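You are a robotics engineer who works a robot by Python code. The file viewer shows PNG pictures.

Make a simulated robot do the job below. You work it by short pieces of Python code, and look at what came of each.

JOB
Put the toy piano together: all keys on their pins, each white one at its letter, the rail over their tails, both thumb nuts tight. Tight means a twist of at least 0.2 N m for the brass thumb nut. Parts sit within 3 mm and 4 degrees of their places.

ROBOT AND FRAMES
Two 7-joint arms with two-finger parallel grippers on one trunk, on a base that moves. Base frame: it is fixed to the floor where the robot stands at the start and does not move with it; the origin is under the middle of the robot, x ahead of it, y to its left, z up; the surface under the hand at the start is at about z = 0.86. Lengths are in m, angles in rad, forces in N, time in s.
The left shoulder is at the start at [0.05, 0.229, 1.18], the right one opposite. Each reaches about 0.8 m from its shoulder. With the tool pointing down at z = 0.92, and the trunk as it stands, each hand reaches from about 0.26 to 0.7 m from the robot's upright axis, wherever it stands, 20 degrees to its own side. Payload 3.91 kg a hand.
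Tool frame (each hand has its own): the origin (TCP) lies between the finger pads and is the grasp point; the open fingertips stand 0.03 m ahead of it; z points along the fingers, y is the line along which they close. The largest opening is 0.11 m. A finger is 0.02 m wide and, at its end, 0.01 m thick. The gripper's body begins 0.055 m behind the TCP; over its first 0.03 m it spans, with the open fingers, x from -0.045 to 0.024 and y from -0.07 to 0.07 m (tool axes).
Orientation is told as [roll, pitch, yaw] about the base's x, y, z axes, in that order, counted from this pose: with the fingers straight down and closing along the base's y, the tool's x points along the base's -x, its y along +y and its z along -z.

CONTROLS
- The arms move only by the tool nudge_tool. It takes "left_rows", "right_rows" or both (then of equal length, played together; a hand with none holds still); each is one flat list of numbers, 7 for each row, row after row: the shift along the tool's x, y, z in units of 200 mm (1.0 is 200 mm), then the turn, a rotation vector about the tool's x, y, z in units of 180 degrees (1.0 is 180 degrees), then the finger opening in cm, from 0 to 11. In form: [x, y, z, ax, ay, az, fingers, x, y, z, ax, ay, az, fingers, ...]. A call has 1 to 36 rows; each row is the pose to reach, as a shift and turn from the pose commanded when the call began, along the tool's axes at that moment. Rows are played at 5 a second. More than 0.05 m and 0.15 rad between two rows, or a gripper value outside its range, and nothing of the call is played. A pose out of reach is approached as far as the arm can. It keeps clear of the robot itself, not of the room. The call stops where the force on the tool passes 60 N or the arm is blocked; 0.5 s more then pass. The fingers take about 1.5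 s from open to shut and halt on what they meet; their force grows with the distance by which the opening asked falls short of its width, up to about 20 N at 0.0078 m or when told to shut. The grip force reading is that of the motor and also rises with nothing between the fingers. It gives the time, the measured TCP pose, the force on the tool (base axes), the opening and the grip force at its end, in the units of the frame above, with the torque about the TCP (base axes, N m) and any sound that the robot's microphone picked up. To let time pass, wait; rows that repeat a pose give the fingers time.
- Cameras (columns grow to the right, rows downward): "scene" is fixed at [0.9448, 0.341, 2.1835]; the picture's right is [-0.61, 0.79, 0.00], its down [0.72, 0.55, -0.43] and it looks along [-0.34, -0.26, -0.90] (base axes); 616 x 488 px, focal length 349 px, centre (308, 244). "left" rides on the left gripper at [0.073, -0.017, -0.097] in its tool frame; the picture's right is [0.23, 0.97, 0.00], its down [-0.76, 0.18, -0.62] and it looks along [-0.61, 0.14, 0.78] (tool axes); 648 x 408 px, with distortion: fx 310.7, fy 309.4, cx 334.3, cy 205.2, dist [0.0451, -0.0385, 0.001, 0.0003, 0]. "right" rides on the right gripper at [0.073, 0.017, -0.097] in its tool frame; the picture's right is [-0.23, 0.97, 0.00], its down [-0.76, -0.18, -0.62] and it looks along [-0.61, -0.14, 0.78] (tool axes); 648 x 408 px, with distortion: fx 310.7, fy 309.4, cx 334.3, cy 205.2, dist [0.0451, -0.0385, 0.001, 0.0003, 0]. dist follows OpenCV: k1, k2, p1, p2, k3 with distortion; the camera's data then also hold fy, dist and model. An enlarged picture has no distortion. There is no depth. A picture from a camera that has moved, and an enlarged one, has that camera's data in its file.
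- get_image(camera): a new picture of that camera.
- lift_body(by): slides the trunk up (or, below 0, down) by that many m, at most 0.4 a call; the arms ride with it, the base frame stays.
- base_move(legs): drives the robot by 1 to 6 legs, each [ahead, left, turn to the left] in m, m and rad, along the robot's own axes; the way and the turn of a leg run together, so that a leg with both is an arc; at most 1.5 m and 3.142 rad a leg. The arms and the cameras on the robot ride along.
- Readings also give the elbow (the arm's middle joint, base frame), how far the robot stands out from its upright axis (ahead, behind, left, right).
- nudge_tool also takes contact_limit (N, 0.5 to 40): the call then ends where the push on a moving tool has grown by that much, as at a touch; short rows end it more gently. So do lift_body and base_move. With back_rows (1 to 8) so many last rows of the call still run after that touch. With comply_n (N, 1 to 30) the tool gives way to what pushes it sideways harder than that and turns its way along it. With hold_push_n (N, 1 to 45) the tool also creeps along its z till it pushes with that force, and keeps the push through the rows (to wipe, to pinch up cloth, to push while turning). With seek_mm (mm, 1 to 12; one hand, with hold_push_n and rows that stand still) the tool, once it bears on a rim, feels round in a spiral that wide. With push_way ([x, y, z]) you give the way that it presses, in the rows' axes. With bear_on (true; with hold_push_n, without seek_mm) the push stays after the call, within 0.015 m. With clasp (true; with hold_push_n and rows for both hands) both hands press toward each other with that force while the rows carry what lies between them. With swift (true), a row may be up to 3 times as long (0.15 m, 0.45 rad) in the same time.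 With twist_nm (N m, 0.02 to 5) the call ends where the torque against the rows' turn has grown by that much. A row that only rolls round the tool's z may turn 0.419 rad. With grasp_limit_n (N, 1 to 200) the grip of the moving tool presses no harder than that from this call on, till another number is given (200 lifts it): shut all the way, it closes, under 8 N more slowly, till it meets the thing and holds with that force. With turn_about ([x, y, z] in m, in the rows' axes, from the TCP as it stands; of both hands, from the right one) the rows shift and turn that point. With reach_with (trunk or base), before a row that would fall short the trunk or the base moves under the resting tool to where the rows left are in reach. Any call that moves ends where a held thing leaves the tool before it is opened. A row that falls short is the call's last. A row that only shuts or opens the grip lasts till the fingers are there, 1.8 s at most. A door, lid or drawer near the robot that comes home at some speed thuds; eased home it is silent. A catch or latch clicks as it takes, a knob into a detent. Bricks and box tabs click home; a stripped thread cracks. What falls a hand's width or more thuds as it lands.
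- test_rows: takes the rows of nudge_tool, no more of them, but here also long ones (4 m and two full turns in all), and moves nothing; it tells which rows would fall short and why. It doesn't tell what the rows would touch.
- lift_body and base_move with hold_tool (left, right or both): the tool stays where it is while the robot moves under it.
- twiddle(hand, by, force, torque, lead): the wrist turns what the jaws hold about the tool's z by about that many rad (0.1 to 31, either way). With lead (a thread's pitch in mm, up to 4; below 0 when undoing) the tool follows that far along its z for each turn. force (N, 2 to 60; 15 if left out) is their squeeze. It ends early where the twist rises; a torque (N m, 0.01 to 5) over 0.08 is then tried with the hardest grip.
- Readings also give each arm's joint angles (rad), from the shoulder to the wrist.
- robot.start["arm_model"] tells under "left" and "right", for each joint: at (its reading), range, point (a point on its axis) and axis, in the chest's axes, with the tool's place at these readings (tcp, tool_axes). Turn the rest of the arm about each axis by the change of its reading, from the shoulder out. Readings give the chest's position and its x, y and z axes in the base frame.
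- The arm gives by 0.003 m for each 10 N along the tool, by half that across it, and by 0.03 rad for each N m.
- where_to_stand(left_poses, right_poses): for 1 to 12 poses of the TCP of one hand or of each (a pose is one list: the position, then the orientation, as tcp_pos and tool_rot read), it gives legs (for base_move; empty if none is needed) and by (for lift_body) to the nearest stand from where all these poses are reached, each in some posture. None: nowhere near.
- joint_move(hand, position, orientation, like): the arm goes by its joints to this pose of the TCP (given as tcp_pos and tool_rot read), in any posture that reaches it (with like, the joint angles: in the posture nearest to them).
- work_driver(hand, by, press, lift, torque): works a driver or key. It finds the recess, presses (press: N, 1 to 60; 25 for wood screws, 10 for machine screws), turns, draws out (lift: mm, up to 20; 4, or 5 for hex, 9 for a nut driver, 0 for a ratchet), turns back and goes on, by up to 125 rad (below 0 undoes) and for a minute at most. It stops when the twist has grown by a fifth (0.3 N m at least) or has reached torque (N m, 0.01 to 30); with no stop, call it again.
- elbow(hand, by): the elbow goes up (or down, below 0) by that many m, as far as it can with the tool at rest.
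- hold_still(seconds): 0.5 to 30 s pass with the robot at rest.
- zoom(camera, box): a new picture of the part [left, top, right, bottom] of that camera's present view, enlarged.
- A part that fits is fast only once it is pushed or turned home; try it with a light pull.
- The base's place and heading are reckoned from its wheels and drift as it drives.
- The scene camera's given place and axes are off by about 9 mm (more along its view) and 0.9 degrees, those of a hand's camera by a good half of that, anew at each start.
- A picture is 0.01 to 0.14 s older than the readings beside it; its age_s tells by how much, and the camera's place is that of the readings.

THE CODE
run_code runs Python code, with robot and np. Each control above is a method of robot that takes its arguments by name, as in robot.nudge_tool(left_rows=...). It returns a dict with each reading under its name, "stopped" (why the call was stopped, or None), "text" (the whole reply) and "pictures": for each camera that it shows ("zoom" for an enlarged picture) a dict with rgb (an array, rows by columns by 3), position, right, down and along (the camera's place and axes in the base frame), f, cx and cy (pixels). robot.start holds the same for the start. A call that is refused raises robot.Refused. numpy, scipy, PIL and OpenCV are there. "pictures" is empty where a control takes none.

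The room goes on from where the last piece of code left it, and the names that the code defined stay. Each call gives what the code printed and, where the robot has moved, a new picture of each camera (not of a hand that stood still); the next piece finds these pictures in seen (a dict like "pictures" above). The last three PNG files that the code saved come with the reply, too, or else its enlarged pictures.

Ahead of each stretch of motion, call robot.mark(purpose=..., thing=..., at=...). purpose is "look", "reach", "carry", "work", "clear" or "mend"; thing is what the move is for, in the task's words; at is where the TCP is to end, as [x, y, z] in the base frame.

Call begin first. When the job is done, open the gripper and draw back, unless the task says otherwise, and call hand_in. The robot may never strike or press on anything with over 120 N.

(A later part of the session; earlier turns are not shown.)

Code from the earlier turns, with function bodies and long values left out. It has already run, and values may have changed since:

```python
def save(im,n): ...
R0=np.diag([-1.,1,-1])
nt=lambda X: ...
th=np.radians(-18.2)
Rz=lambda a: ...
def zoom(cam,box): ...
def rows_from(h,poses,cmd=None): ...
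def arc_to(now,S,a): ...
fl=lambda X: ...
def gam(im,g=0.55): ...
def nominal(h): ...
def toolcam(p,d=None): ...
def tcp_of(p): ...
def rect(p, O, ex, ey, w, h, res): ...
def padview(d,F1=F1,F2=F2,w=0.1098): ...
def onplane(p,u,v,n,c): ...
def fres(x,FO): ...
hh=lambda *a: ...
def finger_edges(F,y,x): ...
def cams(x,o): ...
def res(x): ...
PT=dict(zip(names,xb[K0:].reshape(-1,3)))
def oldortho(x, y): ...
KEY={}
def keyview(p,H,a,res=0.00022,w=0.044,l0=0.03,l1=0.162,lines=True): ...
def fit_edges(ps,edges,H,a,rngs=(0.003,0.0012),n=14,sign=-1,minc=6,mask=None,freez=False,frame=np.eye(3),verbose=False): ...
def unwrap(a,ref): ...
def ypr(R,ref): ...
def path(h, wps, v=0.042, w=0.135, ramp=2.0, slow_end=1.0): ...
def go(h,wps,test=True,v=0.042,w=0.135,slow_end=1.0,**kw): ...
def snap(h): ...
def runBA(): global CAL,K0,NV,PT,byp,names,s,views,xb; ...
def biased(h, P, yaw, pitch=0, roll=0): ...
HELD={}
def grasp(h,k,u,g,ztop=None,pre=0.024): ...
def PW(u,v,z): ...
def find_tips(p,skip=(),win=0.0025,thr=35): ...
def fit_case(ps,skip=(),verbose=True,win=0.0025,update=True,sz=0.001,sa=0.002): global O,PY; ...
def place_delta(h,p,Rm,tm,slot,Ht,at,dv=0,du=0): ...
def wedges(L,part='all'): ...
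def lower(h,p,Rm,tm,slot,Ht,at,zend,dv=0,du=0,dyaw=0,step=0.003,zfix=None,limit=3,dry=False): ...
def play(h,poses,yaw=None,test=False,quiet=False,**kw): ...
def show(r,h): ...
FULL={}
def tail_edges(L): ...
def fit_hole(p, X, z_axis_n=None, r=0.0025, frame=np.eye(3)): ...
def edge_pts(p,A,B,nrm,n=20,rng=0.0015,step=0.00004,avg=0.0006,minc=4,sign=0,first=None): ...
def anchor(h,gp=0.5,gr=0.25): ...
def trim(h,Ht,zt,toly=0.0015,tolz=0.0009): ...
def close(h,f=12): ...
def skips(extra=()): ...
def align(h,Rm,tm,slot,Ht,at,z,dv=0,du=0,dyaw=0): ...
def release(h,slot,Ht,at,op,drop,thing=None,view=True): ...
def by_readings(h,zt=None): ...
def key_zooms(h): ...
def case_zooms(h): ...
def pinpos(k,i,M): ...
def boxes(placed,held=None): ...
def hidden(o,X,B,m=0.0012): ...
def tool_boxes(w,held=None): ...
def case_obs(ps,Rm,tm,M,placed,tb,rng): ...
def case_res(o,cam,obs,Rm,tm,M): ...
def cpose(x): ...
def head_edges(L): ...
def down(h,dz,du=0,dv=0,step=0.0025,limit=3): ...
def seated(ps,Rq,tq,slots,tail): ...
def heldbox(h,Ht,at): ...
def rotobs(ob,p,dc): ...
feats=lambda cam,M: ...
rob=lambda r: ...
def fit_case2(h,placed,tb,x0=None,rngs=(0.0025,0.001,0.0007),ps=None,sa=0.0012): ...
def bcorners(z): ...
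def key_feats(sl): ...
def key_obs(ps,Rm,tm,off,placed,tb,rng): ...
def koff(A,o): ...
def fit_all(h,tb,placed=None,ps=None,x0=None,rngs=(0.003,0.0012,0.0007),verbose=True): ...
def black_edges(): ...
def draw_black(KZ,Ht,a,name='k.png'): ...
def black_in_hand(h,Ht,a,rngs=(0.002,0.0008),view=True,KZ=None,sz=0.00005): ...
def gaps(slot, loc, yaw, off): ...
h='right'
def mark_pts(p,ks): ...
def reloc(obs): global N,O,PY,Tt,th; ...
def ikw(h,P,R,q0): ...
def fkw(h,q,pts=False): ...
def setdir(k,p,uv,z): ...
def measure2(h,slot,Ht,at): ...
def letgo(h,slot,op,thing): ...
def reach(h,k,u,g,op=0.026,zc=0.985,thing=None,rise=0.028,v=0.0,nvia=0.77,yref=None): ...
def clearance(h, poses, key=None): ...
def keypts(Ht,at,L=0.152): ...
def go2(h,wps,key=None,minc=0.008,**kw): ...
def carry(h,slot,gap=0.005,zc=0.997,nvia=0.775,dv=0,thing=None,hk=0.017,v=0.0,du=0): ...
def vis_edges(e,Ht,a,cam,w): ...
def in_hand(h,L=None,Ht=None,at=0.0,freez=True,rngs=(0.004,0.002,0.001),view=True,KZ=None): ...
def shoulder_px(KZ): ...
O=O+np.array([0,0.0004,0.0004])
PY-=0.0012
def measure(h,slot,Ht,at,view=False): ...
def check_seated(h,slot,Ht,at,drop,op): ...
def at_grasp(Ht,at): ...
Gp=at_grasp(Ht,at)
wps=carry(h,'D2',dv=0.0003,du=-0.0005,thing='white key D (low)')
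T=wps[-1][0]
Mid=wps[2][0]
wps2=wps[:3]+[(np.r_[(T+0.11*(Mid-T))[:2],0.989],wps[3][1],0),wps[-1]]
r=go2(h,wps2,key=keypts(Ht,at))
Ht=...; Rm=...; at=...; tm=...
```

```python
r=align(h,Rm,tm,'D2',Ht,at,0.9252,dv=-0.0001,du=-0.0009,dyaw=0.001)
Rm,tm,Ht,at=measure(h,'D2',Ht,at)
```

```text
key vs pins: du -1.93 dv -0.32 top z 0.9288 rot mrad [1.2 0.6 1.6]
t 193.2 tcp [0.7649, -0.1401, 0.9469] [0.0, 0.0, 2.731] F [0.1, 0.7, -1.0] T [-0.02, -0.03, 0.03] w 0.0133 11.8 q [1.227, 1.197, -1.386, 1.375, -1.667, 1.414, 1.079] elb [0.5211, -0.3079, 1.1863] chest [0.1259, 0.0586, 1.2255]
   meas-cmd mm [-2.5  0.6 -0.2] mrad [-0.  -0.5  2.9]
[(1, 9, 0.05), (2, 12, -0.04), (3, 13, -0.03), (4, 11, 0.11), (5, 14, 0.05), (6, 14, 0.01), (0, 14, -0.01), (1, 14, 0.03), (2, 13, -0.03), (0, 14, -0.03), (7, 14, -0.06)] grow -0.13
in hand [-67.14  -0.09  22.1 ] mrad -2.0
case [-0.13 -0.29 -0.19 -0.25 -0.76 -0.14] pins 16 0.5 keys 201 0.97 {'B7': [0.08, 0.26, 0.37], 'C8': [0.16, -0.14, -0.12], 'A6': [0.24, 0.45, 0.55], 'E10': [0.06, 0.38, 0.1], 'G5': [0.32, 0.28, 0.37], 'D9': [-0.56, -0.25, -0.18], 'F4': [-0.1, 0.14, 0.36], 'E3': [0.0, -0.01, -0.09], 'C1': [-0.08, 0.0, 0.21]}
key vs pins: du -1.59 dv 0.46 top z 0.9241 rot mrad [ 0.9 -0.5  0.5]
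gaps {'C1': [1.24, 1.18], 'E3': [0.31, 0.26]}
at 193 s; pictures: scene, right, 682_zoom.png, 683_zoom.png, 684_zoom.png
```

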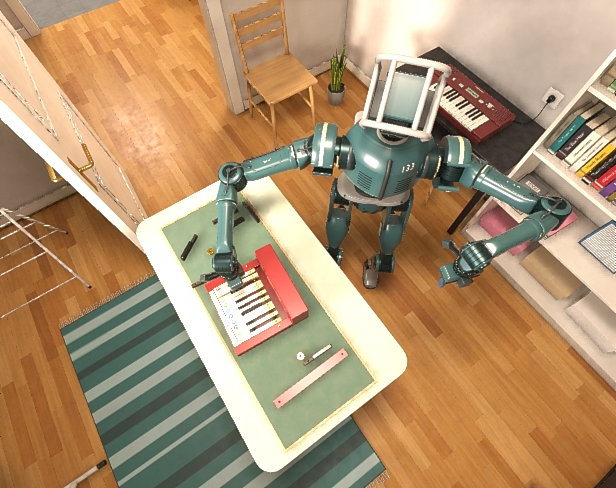

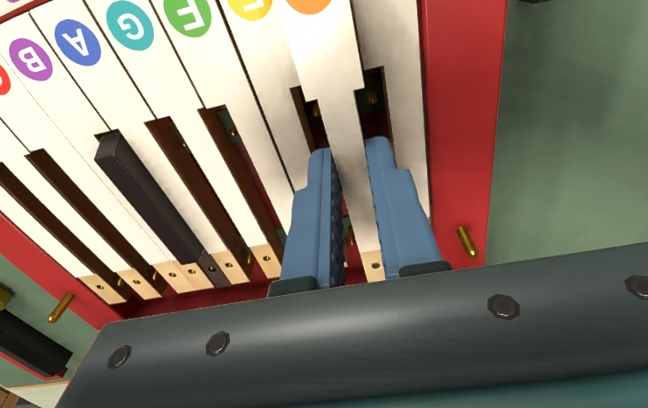

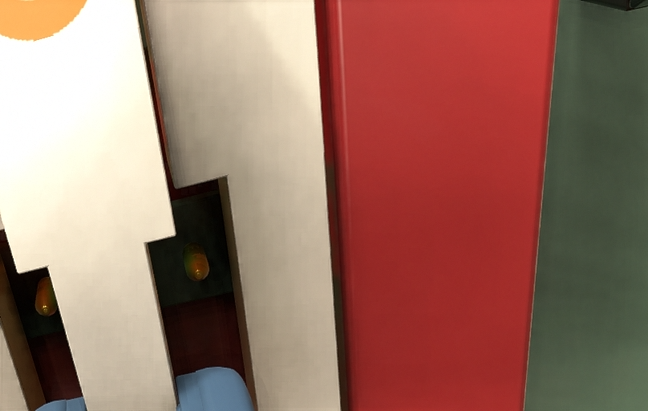

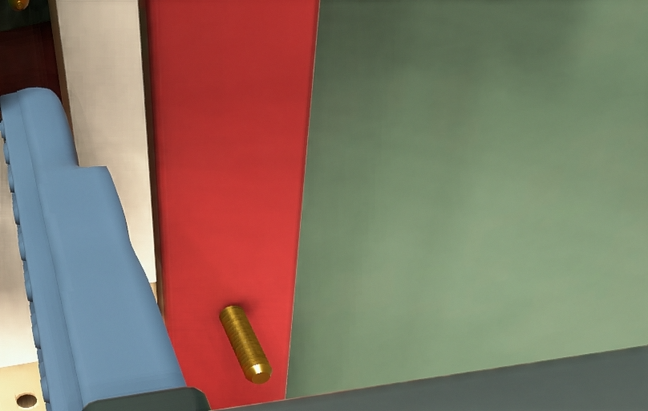

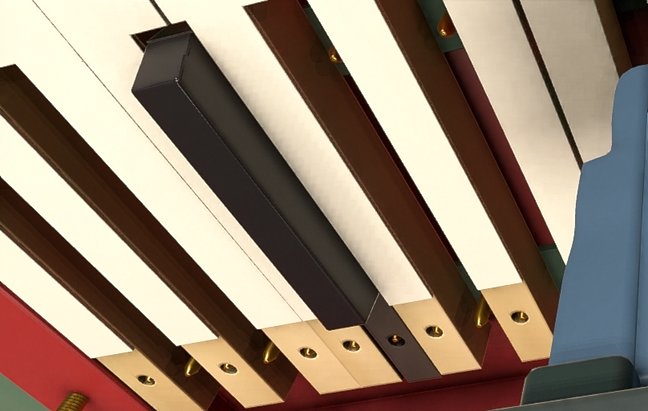

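```python
r=down(h,0.0188,du=0.0005,dv=-0.0003,limit=3.5)
Rm,tm,Ht,at=measure(h,'D2',Ht,at,view=True)
```

```text
t 195.5 tcp [0.7663, -0.1402, 0.9277] [0.0, 0.002, 2.731] F [1.5, -0.4, 0.9] T [0.0, -0.05, -0.01] w 0.0133 11.5 q [1.194, 1.187, -1.393, 1.354, -1.67, 1.37, 1.073] elb [0.5191, -0.3056, 1.1792] chest [0.1261, 0.0587, 1.2255]
   meas-cmd mm [-2.5  0.3 -0. ] mrad [ 0.3 -2.   2. ]
[(1, 9, 0.01), (2, 12, -0.04), (3, 13, 0.02), (4, 11, 0.1), (5, 14, 0.01), (6, 14, 0.03), (0, 14, -0.0), (1, 14, -0.01), (2, 13, -0.03), (0, 14, -0.03), (7, 14, -0.03)] grow -0.1
in hand [-6.711e+01  2.000e-02  2.210e+01] mrad -0.6
case [-0.33 -0.97 -0.15 -1.65 -0.69  0.21] pins 27 0.89 keys 173 0.92 {'B7': [0.0, 0.02, 0.09], 'C8': [0.19, -0.17, -0.13], 'A6': [0.14, 0.45, 0.5], 'E10': [0.0, 0.41, 0.11], 'G5': [0.2, 0.24, 0.37], 'D9': [-0.53, -0.25, -0.15], 'F4': [-0.22, 0.21, 0.39], 'E3': [-0.15, 0.07, -0.03], 'C1': [-0.08, 0.31, 0.52]}
key vs pins: du -1.13 dv 0.26 top z 0.9056 rot mrad [ 2.8 -1.3  1.5]
gaps {'C1': [0.83, 0.82], 'E3': [0.48, 0.37]}
at 195 s; pictures: scene, right, k.png
```

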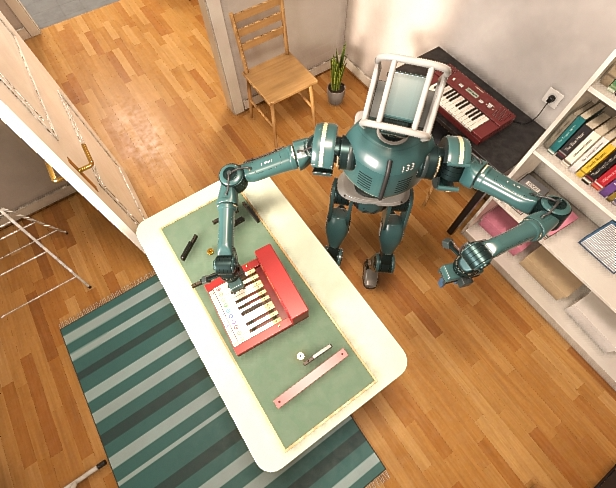

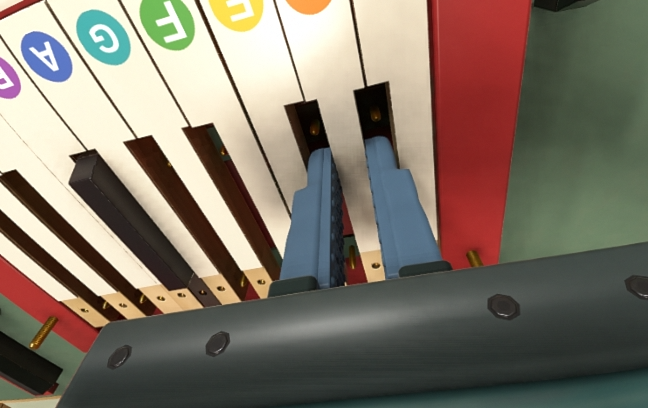

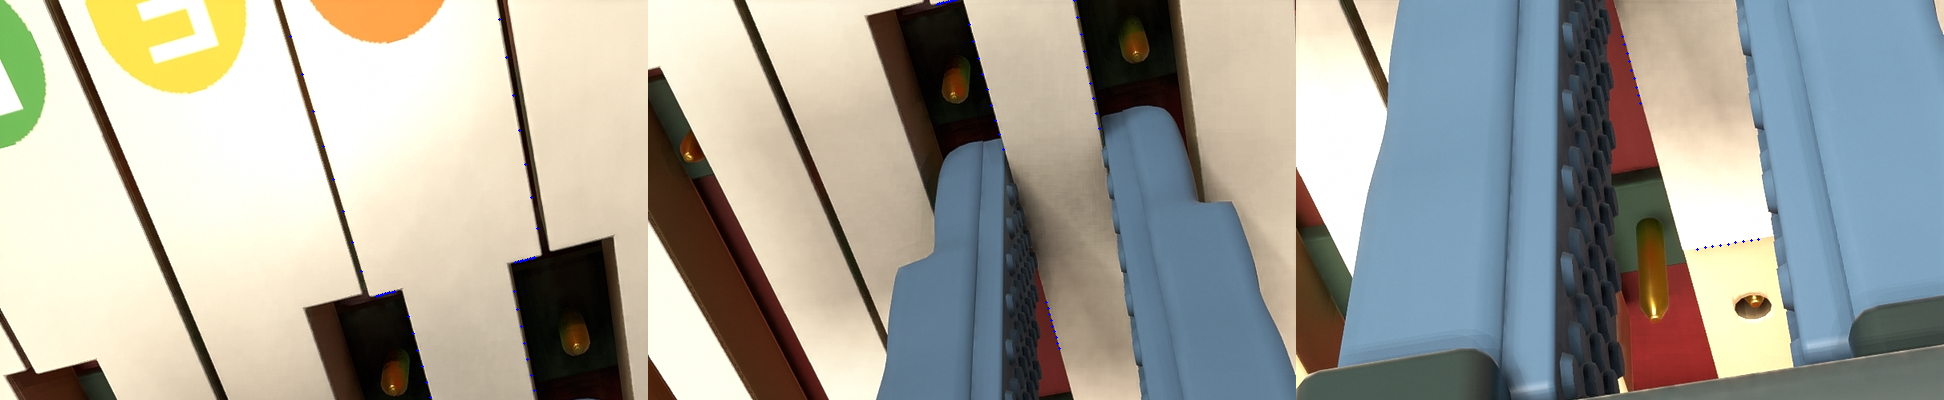

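```python
r=letgo(h,'D2',0.0168,'white key D (low)')
for k in KEY:
    if k[1:2]=='b': print(k,KEY[k][0].round(4),nt(KEY[k][0]),'ang rel PY',round(np.degrees(unwrap(KEY[k][1]-PY,0)),1), 'case uv',((KEY[k][0]-O)@Rz(PY)).round(3))
print({k:(np.round(v,3),nt(v)) for k,v in PT.items()})
print(th,PY,O)
sc=robot.get_image(camera='scene')['pictures']['scene'];sc['cam']='scene'
z=zoom('scene',[150,180,290,310]);save(z['rgb'],'s.png')
```

```text
t 196.0 tcp [0.7661, -0.1404, 0.9275] [0.0, 0.002, 2.729] F [-0.2, 0.3, 0.4] T [0.0, 0.02, 0.01] w 0.0173 0.0 q [1.194, 1.187, -1.393, 1.354, -1.67, 1.37, 1.072] elb [0.5214, -0.3072, 1.1772] chest [0.1259, 0.0587, 1.2255]
   > right_mean force: [0.61, 0.26, 0.16]
   meas-cmd mm [-2.7  0.  -0.2] mrad [ 0.3 -1.8  0.8]
Lb1 [0.8273 0.235  0.8866] (0.698, 0.502) ang rel PY -177.0 case uv [-0.029  0.286  0.886]
Lb2 [0.9917 0.1257 0.8866] (0.89, 0.456) ang rel PY -177.4 case uv [0.165 0.252 0.886]
Rb1 [ 0.6184 -0.3582  0.8866] (0.703, -0.126) ang rel PY -174.6 case uv [ 0.017 -0.341  0.886]
Rb2 [ 0.5993 -0.4136  0.8866] (0.704, -0.185) ang rel PY -177.2 case uv [ 0.022 -0.4    0.886]
Rb3 [ 0.47   -0.3635  0.8866] (0.566, -0.182) ang rel PY 97.3 case uv [-0.116 -0.406  0.886]
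Rb4 [ 0.719  -0.4299  0.8866] (0.822, -0.16) ang rel PY 39.1 case uv [ 0.138 -0.367  0.886]
Rb5 [ 0.856  -0.2851  0.8866] (0.902, 0.023) ang rel PY 177.7 case uv [ 0.206 -0.179  0.886]
{'b1': (array([ 0.779, -0.16 ,  0.899]), (0.787, 0.114)), 'b2': (array([ 0.79 , -0.135,  0.899]), (0.789, 0.142)), 'b3': (array([ 0.807, -0.096,  0.899]), (0.791, 0.184)), 'b4': (array([ 0.817, -0.072,  0.899]), (0.793, 0.21)), 'b5': (array([ 0.828, -0.048,  0.899]), (0.795, 0.236)), 'b6': (array([ 0.845, -0.009,  0.899]), (0.798, 0.279)), 'b7': (array([0.856, 0.015, 0.899]), (0.8, 0.306)), 'boxFL': (array([0.756, 0.115, 0.973]), (0.672, 0.366)), 'boxFR': (array([ 0.638, -0.153,  0.974]), (0.652, 0.073)), 'boxRL': (array([0.698, 0.141, 0.974]), (0.608, 0.37)), 'boxRR': (array([ 0.579, -0.127,  0.974]), (0.587, 0.078)), 'chLi': (array([ 0.949, -0.   ,  0.907]), (0.893, 0.322)), 'chLo': (array([0.962, 0.027, 0.906]), (0.895, 0.352)), 'chRi': (array([ 0.854, -0.217,  0.906]), (0.877, 0.086)), 'chRo': (array([ 0.841, -0.245,  0.907]), (0.874, 0.056)), 'hA': (array([0.738, 0.387, 0.886]), (0.563, 0.616)), 'hB': (array([1.054, 0.306, 0.887]), (0.887, 0.646)), 'hC1': (array([ 0.548, -0.495,  0.886]), (0.684, -0.279)), 'hD': (array([ 0.656, -0.252,  0.886]), (0.702, -0.014)), 'hD2': (array([ 0.637, -0.46 ,  0.886]), (0.756, -0.215)), 'hE10': (array([0.859, 0.148, 0.886]), (0.758, 0.432)), 'hE3': (array([ 0.581, -0.466,  0.886]), (0.705, -0.241)), 'hF': (array([ 0.661, -0.21 ,  0.887]), (0.693, 0.027)), 'hG': (array([ 0.55 , -0.298,  0.886]), (0.619, -0.093)), 'hLb1': (array([0.828, 0.236, 0.886]), (0.698, 0.504)), 'hLb2': (array([0.991, 0.126, 0.886]), (0.889, 0.456)), 'hRb1': (array([ 0.619, -0.357,  0.887]), (0.703, -0.125)), 'hRb2': (array([ 0.6  , -0.413,  0.887]), (0.704, -0.184)), 'hRb3': (array([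 0.47 , -0.362,  0.886]), (0.566, -0.181)), 'hRb4': (array([ 0.719, -0.429,  0.887]), (0.822, -0.159)), 'hRb5': (array([ 0.856, -0.284,  0.887]), (0.902, 0.024)), 'nL': (array([0.829, 0.204, 0.884]), (0.711, 0.474)), 'nR': (array([ 0.72 , -0.337,  0.884]), (0.792, -0.072)), 'r1': (array([ 0.697, -0.138,  0.904]), (0.702, 0.107)), 'r16': (array([0.779, 0.049, 0.905]), (0.716, 0.311)), 'r17': (array([0.785, 0.062, 0.905]), (0.717, 0.326)), 'r2': (array([ 0.702, -0.125,  0.905]), (0.703, 0.121)), 'railF': (array([0.991, 0.235, 0.881]), (0.852, 0.558)), 'railN': (array([0.736, 0.319, 0.882]), (0.584, 0.551)), 'sL': (array([0.795, 0.084, 0.928]), (0.719, 0.349)), 'sR': (array([ 0.687, -0.16 ,  0.928]), (0.7, 0.083)), 'w1': (array([ 0.814, -0.186,  0.899]), (0.828, 0.102)), 'w10': (array([0.899, 0.008, 0.899]), (0.843, 0.313)), 'w2': (array([ 0.823, -0.164,  0.899]), (0.83, 0.125)), 'w3': (array([ 0.832, -0.143,  0.899]), (0.831, 0.149)), 'w4': (array([ 0.842, -0.121,  0.899]), (0.833, 0.172)), 'w5': (array([ 0.851, -0.1  ,  0.899]), (0.834, 0.196)), 'w6': (array([ 0.861, -0.078,  0.899]), (0.836, 0.219)), 'w7': (array([ 0.87 , -0.057,  0.899]), (0.838, 0.243)), 'w8': (array([ 0.88 , -0.035,  0.899]), (0.839, 0.266)), 'w9': (array([ 0.889, -0.014,  0.899]), (0.841, 0.289)), 'hC8': (array([0.877, 0.375, 0.886]), (0.697, 0.651))}
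-0.34716057738182116 -0.4130040724616874 [ 7.39371955e-01 -3.86054976e-02  4.00000000e-04]
at 196 s; pictures: scene, right, s.png
```

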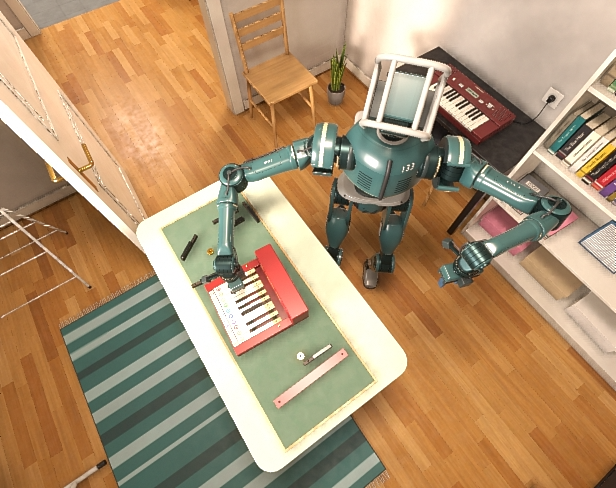

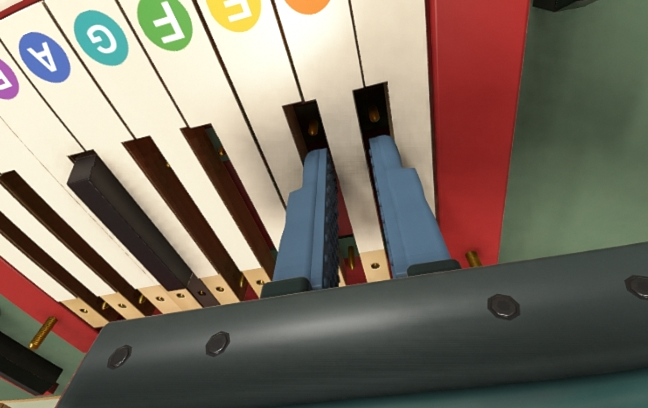

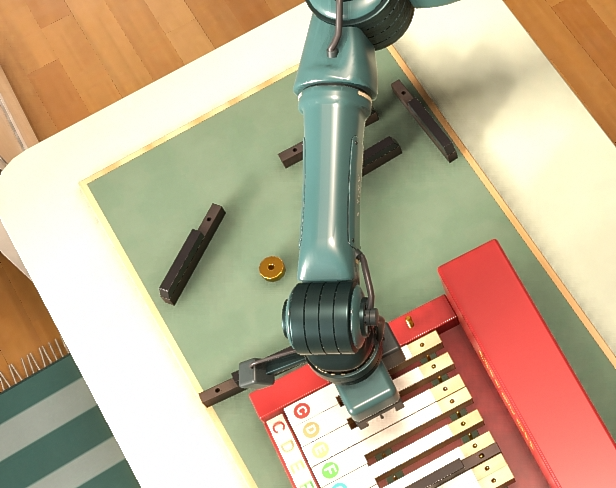

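```python
wps=reach(h,'Rb4',0.050,0.0085,op=0.026,zc=0.985,thing='black key')
print(HELD[h],[ (np.round(w[0],3),round(w[1],3),w[2]) for w in wps])
r=go2(h,wps)
if r:
    Ht=by_readings(h)
    Ht,at=black_in_hand(h,Ht,np.pi,rngs=(0.003,0.0015,0.0008),sz=0.002)
```

```text
{'k': 'Rb4', 'u': 0.05, 'g': 0.0085, 'tailcam': np.False_, 'zt': 0.0215} [(array([ 0.769, -0.141,  0.956]), np.float64(-3.555), 0.0168), (array([ 0.769, -0.16 ,  0.973]), np.float64(-3.507), 0.0168), (array([ 0.768, -0.279,  0.985]), np.float64(-3.213), 0.026), (array([ 0.767, -0.4  ,  0.973]), np.float64(-2.913), 0.026), (array([ 0.767, -0.417,  0.95 ]), np.float64(-2.871), 0.026), (array([ 0.767, -0.417,  0.92 ]), np.float64(-2.871), 0.026)]
clearance 58 mm at row 0 of 12 [-0.01  0.03  0.03]
t 198.9 tcp [0.7659, -0.4158, 0.9198] [-0.002, 0.002, -2.867] F [0.9, 0.6, -0.9] T [0.0, 0.0, 0.01] w 0.0264 0.0 q [1.037, 1.374, -1.346, 0.747, -1.415, 1.293, -0.44] elb [0.4811, -0.3503, 1.1898] chest [0.126, 0.0587, 1.2255]
   meas-cmd mm [-1.   1.3 -0.2] mrad [ 1.9 -1.8  3.7]
by readings [-49.45   1.44  33.19]
black in hand [-49.38  -0.07  34.54] mrad 16.5 {0: (9, 0.04, 1.0), 1: (16, -0.2, 0.5), 2: (7, -0.04, 1.0), 3: (7, 0.01, 0.71), 4: (23, -0.01, 0.96)}
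at 199 s; pictures: scene, right, k.png
```

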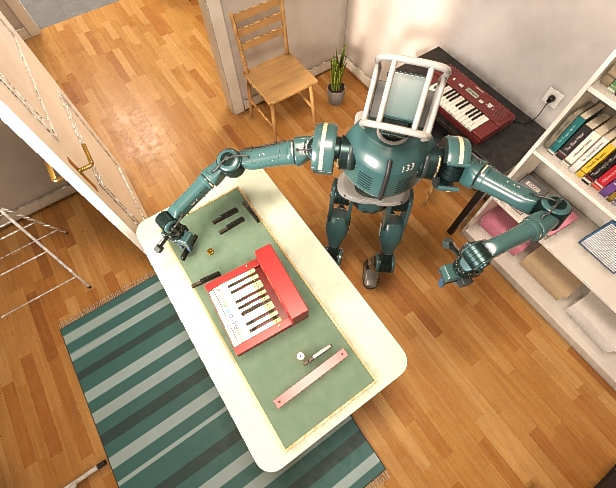

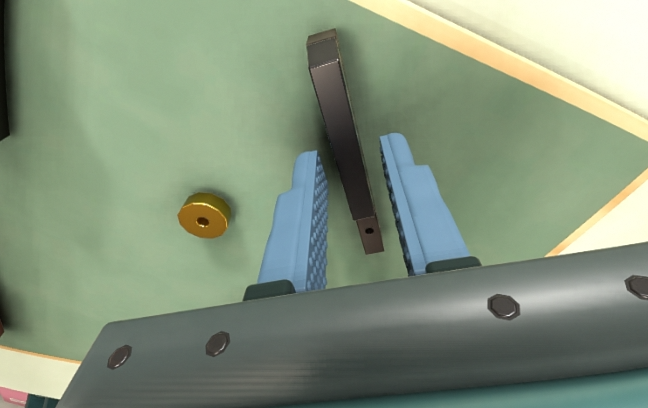

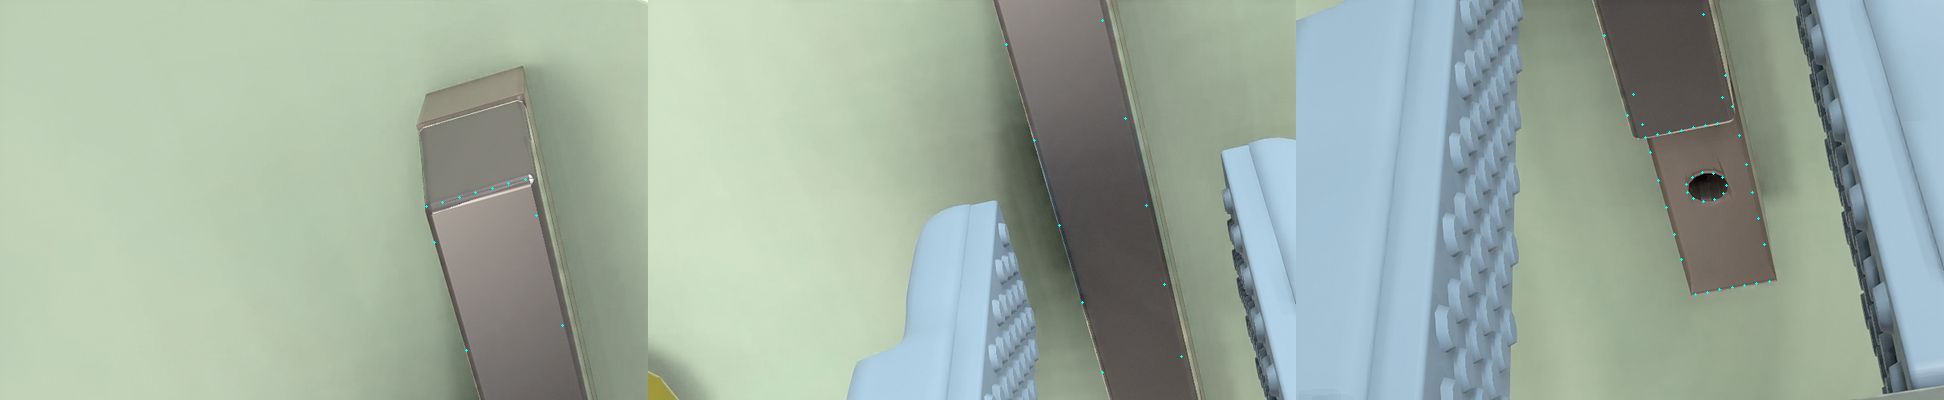

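```python
r=close(h)
Ht1,at1=black_in_hand(h,[Ht[0],0,Ht[2]],np.pi,rngs=(0.002,0.0012,0.0008),sz=0.002)
Ht,at=black_in_hand(h,[Ht1[0],Ht1[1],0.0340],at1,rngs=(0.0012,0.0008))
```

```text
t 200.4 tcp [0.7658, -0.4159, 0.9197] [-0.002, 0.002, -2.867] F [0.0, 0.0, 0.0] T [0.0, -0.03, -0.03] w 0.0108 10.2 q [1.037, 1.374, -1.346, 0.749, -1.415, 1.292, -0.438] elb [0.4826, -0.3506, 1.1898] chest [0.1259, 0.0587, 1.2255]
   > right_mean force: [0.03, -0.19, 0.16]
   meas-cmd mm [-1.1  1.2 -0.2] mrad [ 1.8 -2.   3.6]
black in hand [-49.3   -0.27  34.09] mrad 0.6 {0: (9, 0.03, 1.0), 1: (10, -0.38, 0.1), 2: (5, -0.02, 1.0), 3: (7, 0.0, 0.86), 4: (18, -0.02, 0.94)}
black in hand [-49.28  -0.27  34.02] mrad 0.6 {0: (9, 0.03, 1.0), 1: (10, -0.37, 0.1), 2: (5, -0.06, 1.0), 3: (7, -0.02, 0.71), 4: (18, -0.02, 0.94)}
at 200 s; pictures: scene, right, k.png
```

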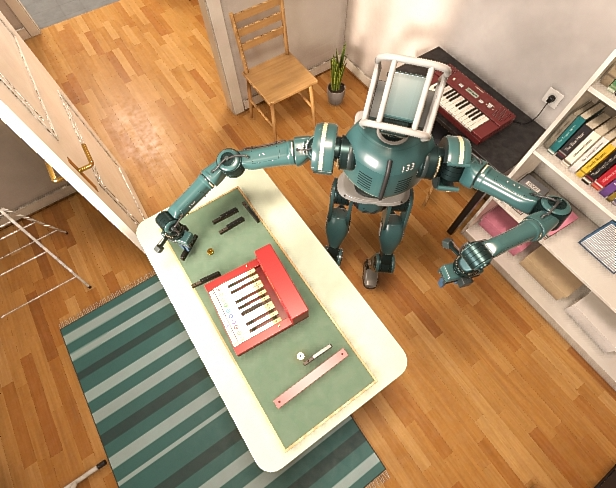

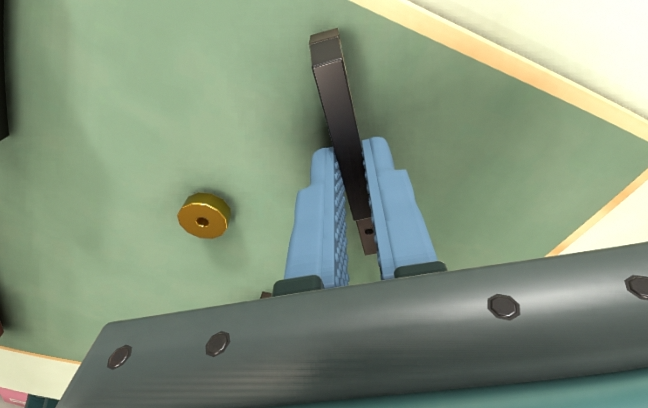

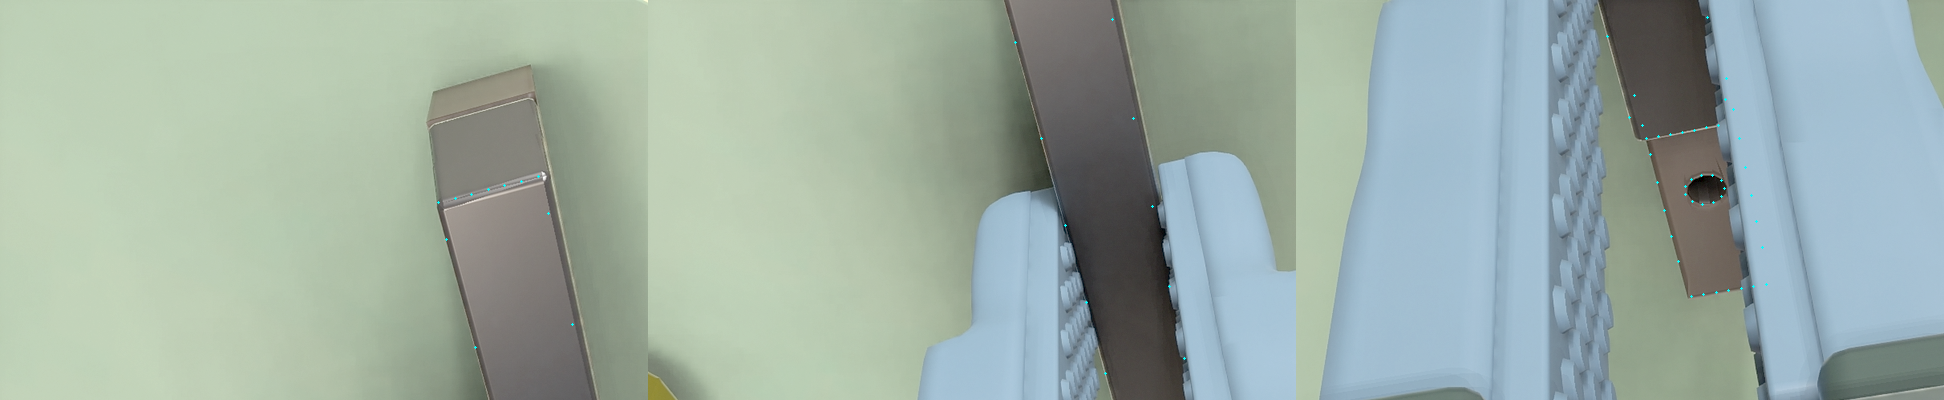

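```python
def bpts(Ht,at): return [Ht+R0@Rz(at)@[u,v,-0.016] for u in np.linspace(-0.019,0.1,12) for v in(-.0055,.0055)]
def carry_black(h,slot,Ht,at,zc=0.997,du=0.0,dv=0.0,nvia=0.775,fb=0.11,zb=None):
    HELD[h].update(u=abs(Ht[0]),zt=Ht[2]-0.001)
    wps=carry(h,slot,dv=dv,du=du,hk=0.016,zc=zc,nvia=nvia,thing='black key')
    T=wps[-1][0];Mid=wps[2][0]
    return wps[:3]+[(np.r_[(T+fb*(Mid-T))[:2],zb or zc-0.004],wps[3][1],0),wps[-1]]
wps=carry_black(h,'b1',Ht,at,zc=1.002,du=-0.001,dv=0.0003,fb=0.10,zb=0.998)
r=go2(h,wps,key=bpts(Ht,at))
if r: Rm,tm,Ht,at=measure2(h,'b1',Ht,at)
```

```text
clearance 21 mm at row 7 of 12 [-0.068 -0.006  0.05 ]
t 203.2 tcp [0.7443, -0.1446, 0.9597] [0.002, 0.0, 2.737] F [0.5, 0.4, 0.4] T [-0.02, -0.03, -0.02] w 0.0107 12.1 q [1.222, 1.272, -1.368, 1.497, -1.663, 1.433, 1.124] elb [0.5093, -0.3257, 1.1924] chest [0.126, 0.0587, 1.226]
   meas-cmd mm [-0.4  0.9 -1.1] mrad [-1.6  0.8  7.3]
black in hand [-49.47  -0.29  34.04] mrad 0.3 {0: (9, 0.03, 1.0), 1: (10, -0.3, 0.3), 2: (5, -0.21, 0.4), 3: (7, -0.02, 1.0), 4: (18, -0.01, 0.94)}
case [-0.31  1.15 -0.12 -0.38 -0.21 -0.22] pins 12 0.58 keys 209 1.0 {'B7': [0.0, 0.26, 0.29], 'C8': [0.35, -0.16, -0.16], 'A6': [0.51, 0.39, 0.46], 'E10': [0.27, 0.43, 0.1], 'G5': [0.56, 0.22, 0.23], 'D9': [-0.5, -0.21, -0.18], 'F4': [-0.13, 0.05, 0.18], 'E3': [-0.01, -0.22, -0.24], 'C1': [-0.25, -0.12, -0.05], 'D2': [-0.38, -0.42, -0.4]}
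key vs pins: du -0.93 dv 0.05 top z 0.9249 rot mrad [-1.4  0.6  6.9]
gaps {'C1': [1.21, 1.97], 'D2': [0.71, -0.1]}
at 203 s; pictures: scene, right, a.png
```

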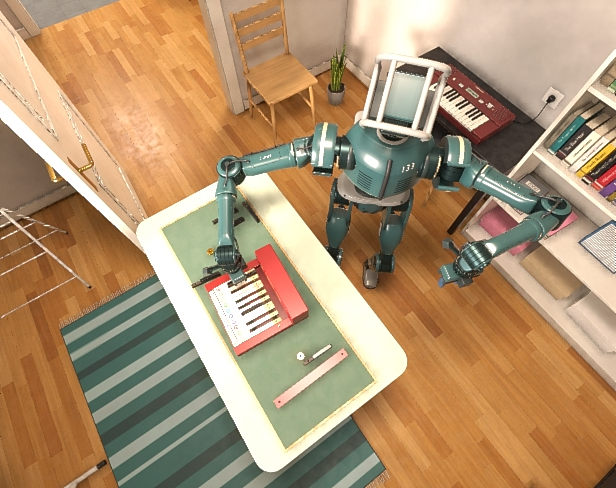

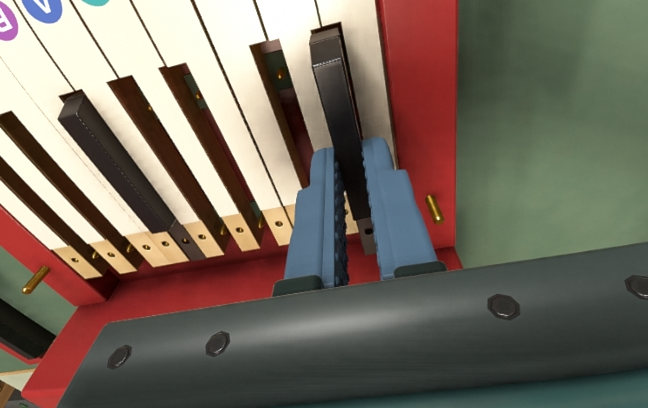

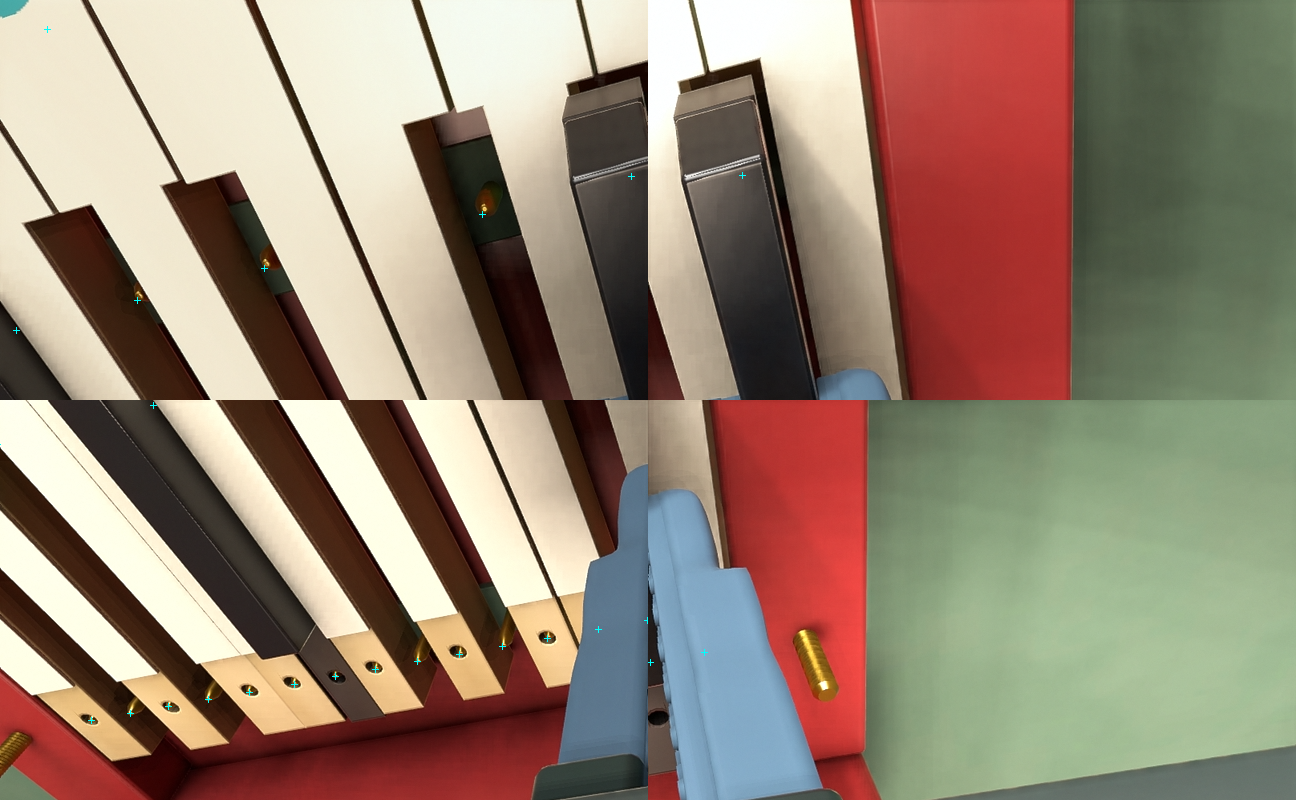

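```python
r=align(h,Rm,tm,'b1',Ht,at,0.9235,dv=0.0,du=-0.0009,dyaw=-0.001)
Rm,tm,Ht,at=measure(h,'b1',Ht,at); save(zoom(h,[250,0,400,95])['rgb'],'z.png')
```

```text
key vs pins: du -0.93 dv 0.05 top z 0.9249 rot mrad [-1.4  0.6  6.9]
t 203.8 tcp [0.7444, -0.1447, 0.9585] [0.001, 0.001, 2.726] F [0.4, 0.6, 0.0] T [0.0, -0.02, 0.01] w 0.0107 11.9 q [1.218, 1.272, -1.368, 1.497, -1.665, 1.429, 1.133] elb [0.5093, -0.3257, 1.1924] chest [0.126, 0.0587, 1.226]
   meas-cmd mm [-1.1  1.2 -0.7] mrad [-1.2  0.2  5.1]
black in hand [-49.47  -0.3   34.07] mrad 0.3 {0: (9, 0.03, 1.0), 1: (10, -0.31, 0.3), 2: (5, -0.19, 0.6), 3: (7, -0.03, 1.0), 4: (18, -0.01, 0.94)}
case [-0.99  1.05  0.36 -0.87 -0.   -0.22] pins 12 0.58 keys 209 1.0 {'B7': [-0.0, 0.26, 0.28], 'C8': [0.31, -0.17, -0.16], 'A6': [0.47, 0.39, 0.46], 'E10': [0.21, 0.46, 0.1], 'G5': [0.53, 0.22, 0.22], 'D9': [-0.53, -0.18, -0.19], 'F4': [-0.16, 0.04, 0.18], 'E3': [-0.03, -0.24, -0.24], 'C1': [-0.27, -0.14, -0.04], 'D2': [-0.4, -0.41, -0.4]}
key vs pins: du -1.36 dv 0.32 top z 0.9235 rot mrad [-1.4  0.7 -1.9]
gaps {'C1': [1.68, 1.36], 'D2': [0.28, 0.51]}
at 204 s; pictures: scene, z.png
```

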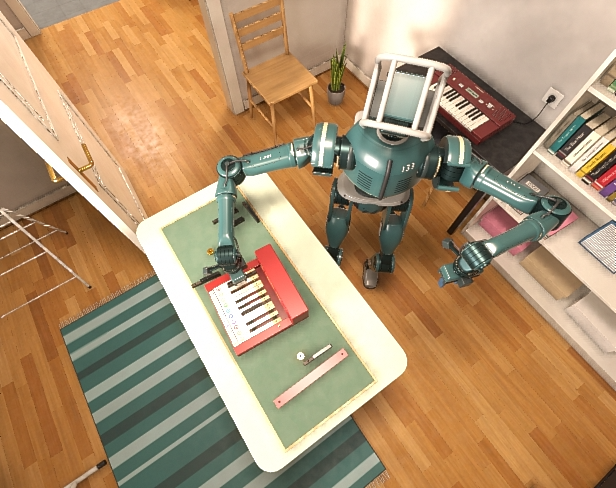

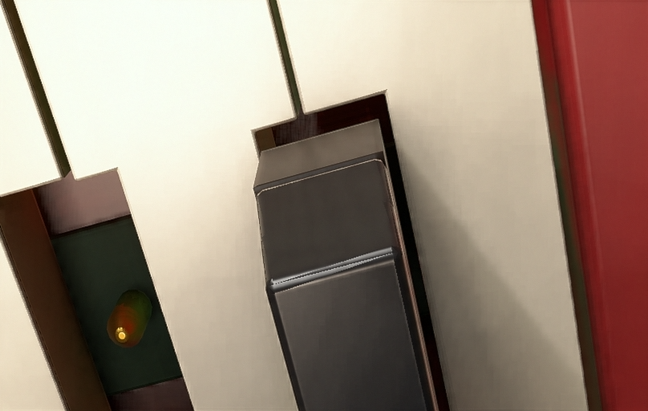

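```python
r=down(h,0.0192,du=0.0008,dv=-0.0002,limit=3.5)
Rm,tm,Ht,at=measure(h,'b1',Ht,at,view=True)
```

```text
t 205.9 tcp [0.7444, -0.146, 0.94] [0.001, 0.002, 2.728] F [-0.1, -0.9, -0.1] T [0.03, -0.01, -0.01] w 0.0107 11.4 q [1.185, 1.264, -1.379, 1.482, -1.672, 1.386, 1.127] elb [0.5079, -0.3257, 1.1866] chest [0.126, 0.0587, 1.226]
   meas-cmd mm [-1.  -0.5  0.7] mrad [-0.9 -0.3  5.9]
black in hand [-49.02  -0.32  34.04] mrad 6.2 {0: (9, -0.01, 0.89), 1: (10, 0.12, 0.4), 2: (6, 0.2, 0.5), 3: (7, 0.02, 1.0), 4: (16, 0.01, 0.88)}
case [ 0.17 -0.35  0.69 -1.41 -0.01  0.21] pins 9 0.67 keys 174 0.99 {'B7': [-0.0, -0.0, 0.0], 'C8': [0.25, 0.03, -0.09], 'A6': [0.42, 0.53, 0.44], 'E10': [0.13, 0.07, 0.01], 'G5': [0.51, 0.36, 0.19], 'D9': [-0.48, 0.1, -0.05], 'F4': [-0.19, 0.18, 0.17], 'E3': [-0.04, -0.1, -0.26], 'C1': [-0.24, -0.1, -0.29], 'D2': [-0.43, -0.36, -0.37]}
key vs pins: du -0.56 dv -0.66 top z 0.9056 rot mrad [-0.2  0.5  4.2]
gaps {'C1': [0.5, 1.18], 'D2': [1.44, 0.93]}
at 206 s; pictures: scene, right, k.png
```

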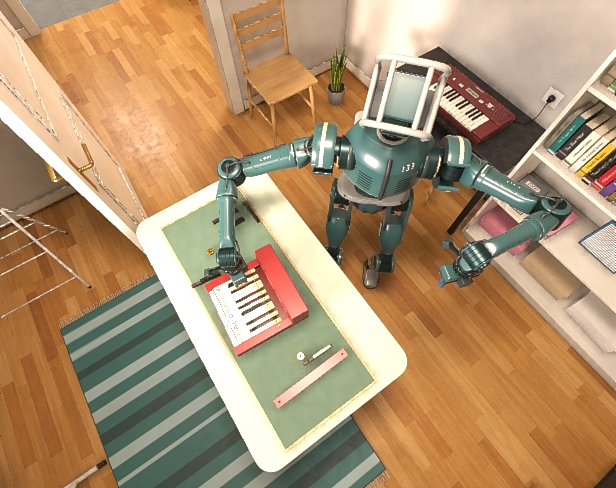

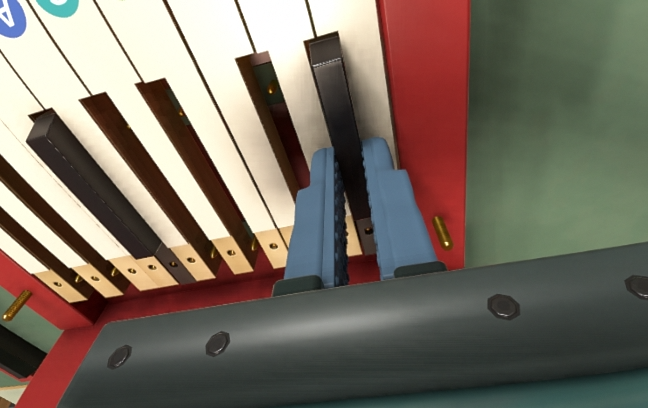

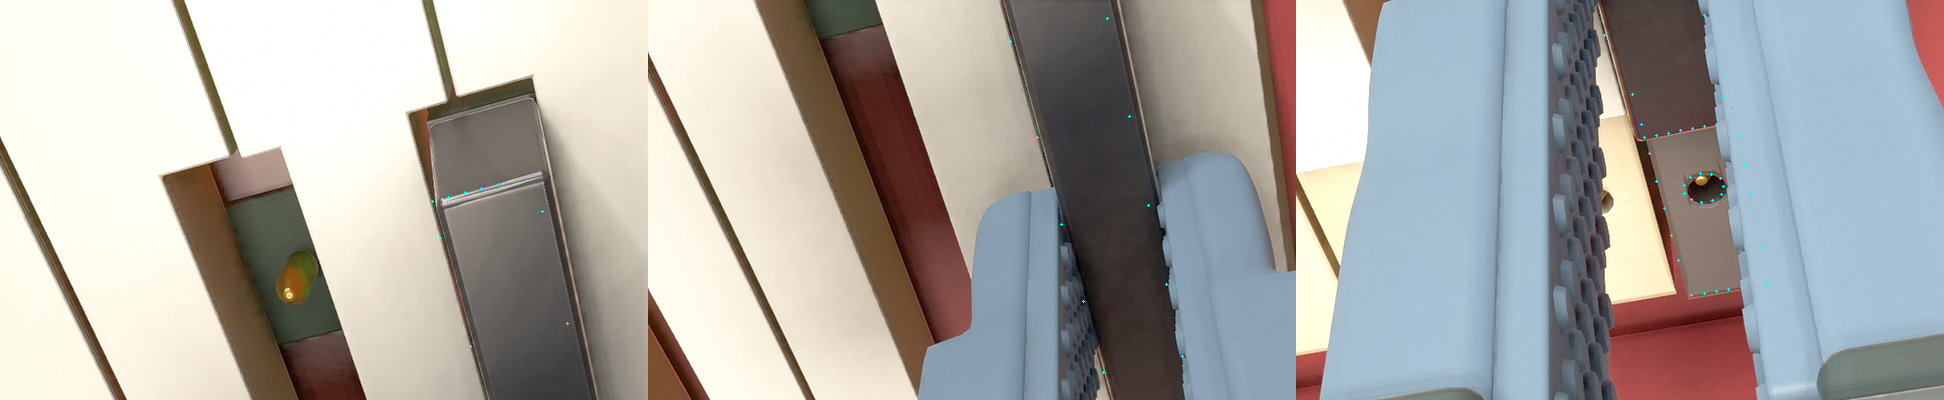

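```python
r=letgo(h,'b1',0.016,'black key')
def check_black(h,slot,Ht,at,op,drop=0.0005):
    Ht3,at3=black_in_hand(h,Ht+[0,0,drop],at,rngs=(0.0012,0.0008),sz=0.002)
    Rq,tq,off,xq,_=fit_all(h,tool_boxes(op),verbose=False);return place_delta(h,FULL[h],Rq,tq,slot,Ht3,at3)[0]
loc=check_black(h,'b1',Ht,at,0.016)
def dry(h,wps,key=None,**kw):
    poses,y=path(h,wps,slow_end=3);clearance(h,poses,key);print(robot.test_rows(**{h+'_rows':rows_from(h,poses)})['text'][:600]);return poses
wps=reach(h,'Rb3',0.050,0.0085,op=0.026,zc=0.99,thing='black key',yref=PY-np.radians(83),nvia=0.70)
print(HELD[h],[ (np.round(w[0],3),round(w[1],3),w[2]) for w in wps]);ps_=dry(h,wps)
```

```text
t 206.7 tcp [0.7443, -0.1461, 0.94] [0.001, 0.002, 2.728] F [-0.7, -0.2, 0.6] T [0.03, 0.0, -0.02] w 0.0159 0.0 q [1.185, 1.264, -1.379, 1.482, -1.672, 1.386, 1.127] elb [0.5079, -0.3257, 1.1866] chest [0.1259, 0.0587, 1.226]
   > right_mean force: [0.16, 0.18, -0.05]
   meas-cmd mm [-1.1 -0.7  0.7] mrad [-0.9 -0.1  5.9]
black in hand [-48.92  -0.49  34.76] mrad 7.7 {0: (9, 0.06, 0.78), 1: (16, -0.13, 0.5), 2: (7, -0.01, 0.86), 3: (7, -0.01, 1.0), 4: (22, 0.0, 0.77)}
key vs pins: du -0.47 dv -0.65 top z 0.9047 rot mrad [-0.3  0.9  5.9]
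{'k': 'Rb3', 'u': 0.05, 'g': 0.0085, 'tailcam': np.False_, 'zt': 0.0215} [(array([ 0.746, -0.146,  0.968]), np.float64(-3.563), 0.016), (array([ 0.733, -0.16 ,  0.978]), np.float64(-3.443), 0.016), (array([ 0.656, -0.246,  0.99 ]), np.float64(-2.709), 0.026), (array([ 0.505, -0.307,  0.978]), np.float64(-1.958), 0.026), (array([ 0.484, -0.315,  0.95 ]), np.float64(-1.856), 0.026), (array([ 0.484, -0.315,  0.92 ]), np.float64(-1.856), 0.026)]
clearance 28 mm at row 4 of 18 [-0.01 -0.03  0.03]
every row is in reach
at 207 s; pictures: scene, right, k.png
```

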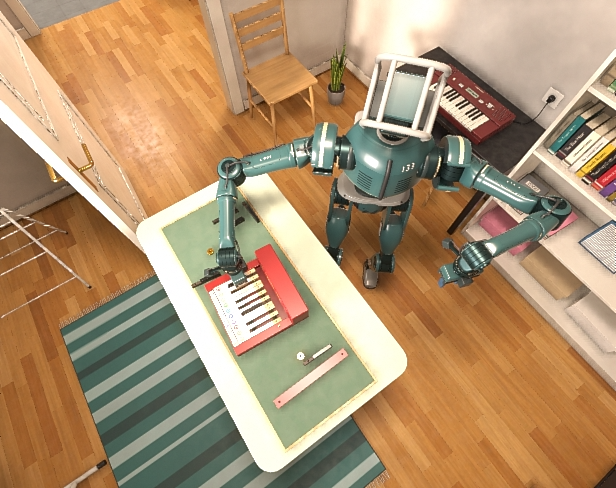

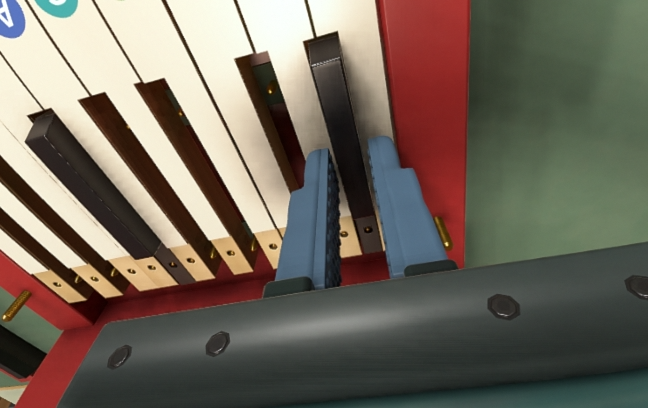

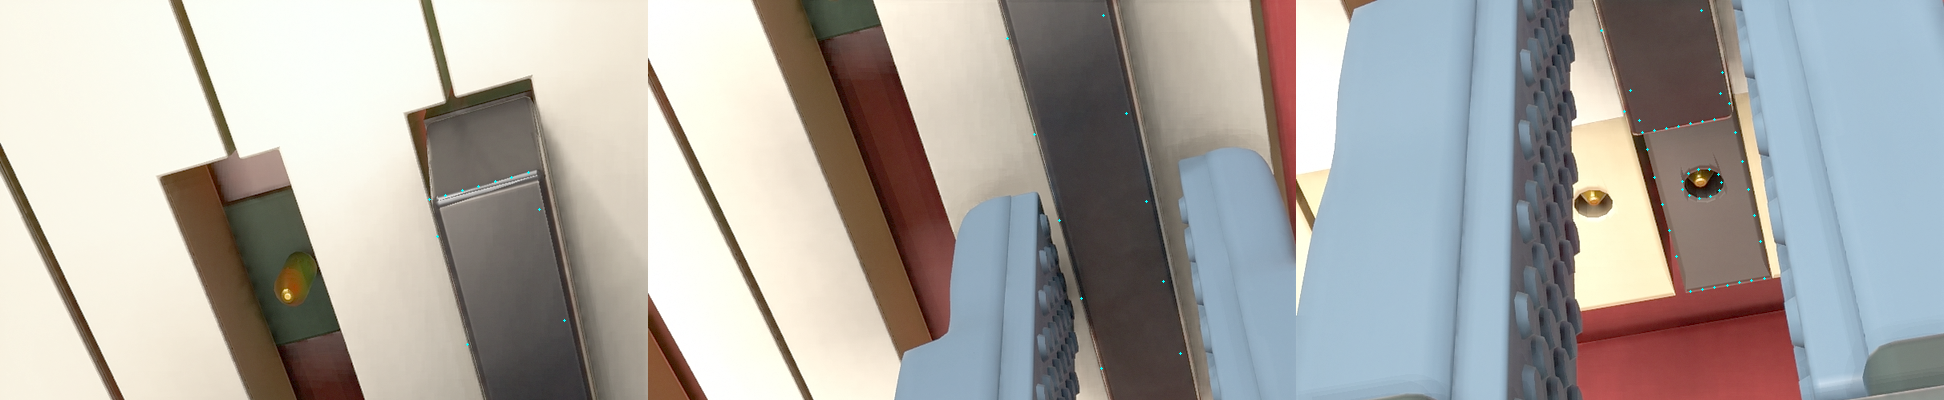

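```python
wps=reach(h,'Rb3',0.050,0.0085,op=0.026,zc=0.99,thing='black key',yref=PY-np.radians(83),nvia=0.70)
r=go2(h,wps)
if r:
    Ht=by_readings(h)
    Ht,at=black_in_hand(h,Ht+[0,0,0.0007],np.pi,rngs=(0.003,0.0015,0.0008),sz=0.002);print(at_grasp(Ht,at))
```

```text
clearance 28 mm at row 4 of 18 [-0.01 -0.03  0.03]
t 210.7 tcp [0.4835, -0.3141, 0.9184] [0.005, 0.0, -1.851] F [-0.5, -1.5, 0.8] T [-0.01, 0.01, 0.02] w 0.0258 0.0 q [1.098, 2.183, -1.82, 2.222, -1.759, 0.899, -0.728] elb [0.2741, -0.4216, 1.2965] chest [0.1251, 0.0579, 1.2277]
   meas-cmd mm [-0.5  1.7 -0.4] mrad [-1.4 -4.1  4.9]
by readings [-51.44   0.56  33.07]
black in hand [-5.156e+01 -3.000e-02  3.331e+01] mrad -5.2 {0: (9, 0.02, 0.67), 1: (16, -0.21, 0.5), 2: (7, -0.02, 0.86), 3: (7, 0.01, 0.86), 4: (22, 0.01, 0.64)}
[0.         0.00023734 0.03330982]
at 211 s; pictures: scene, right, k.png
```

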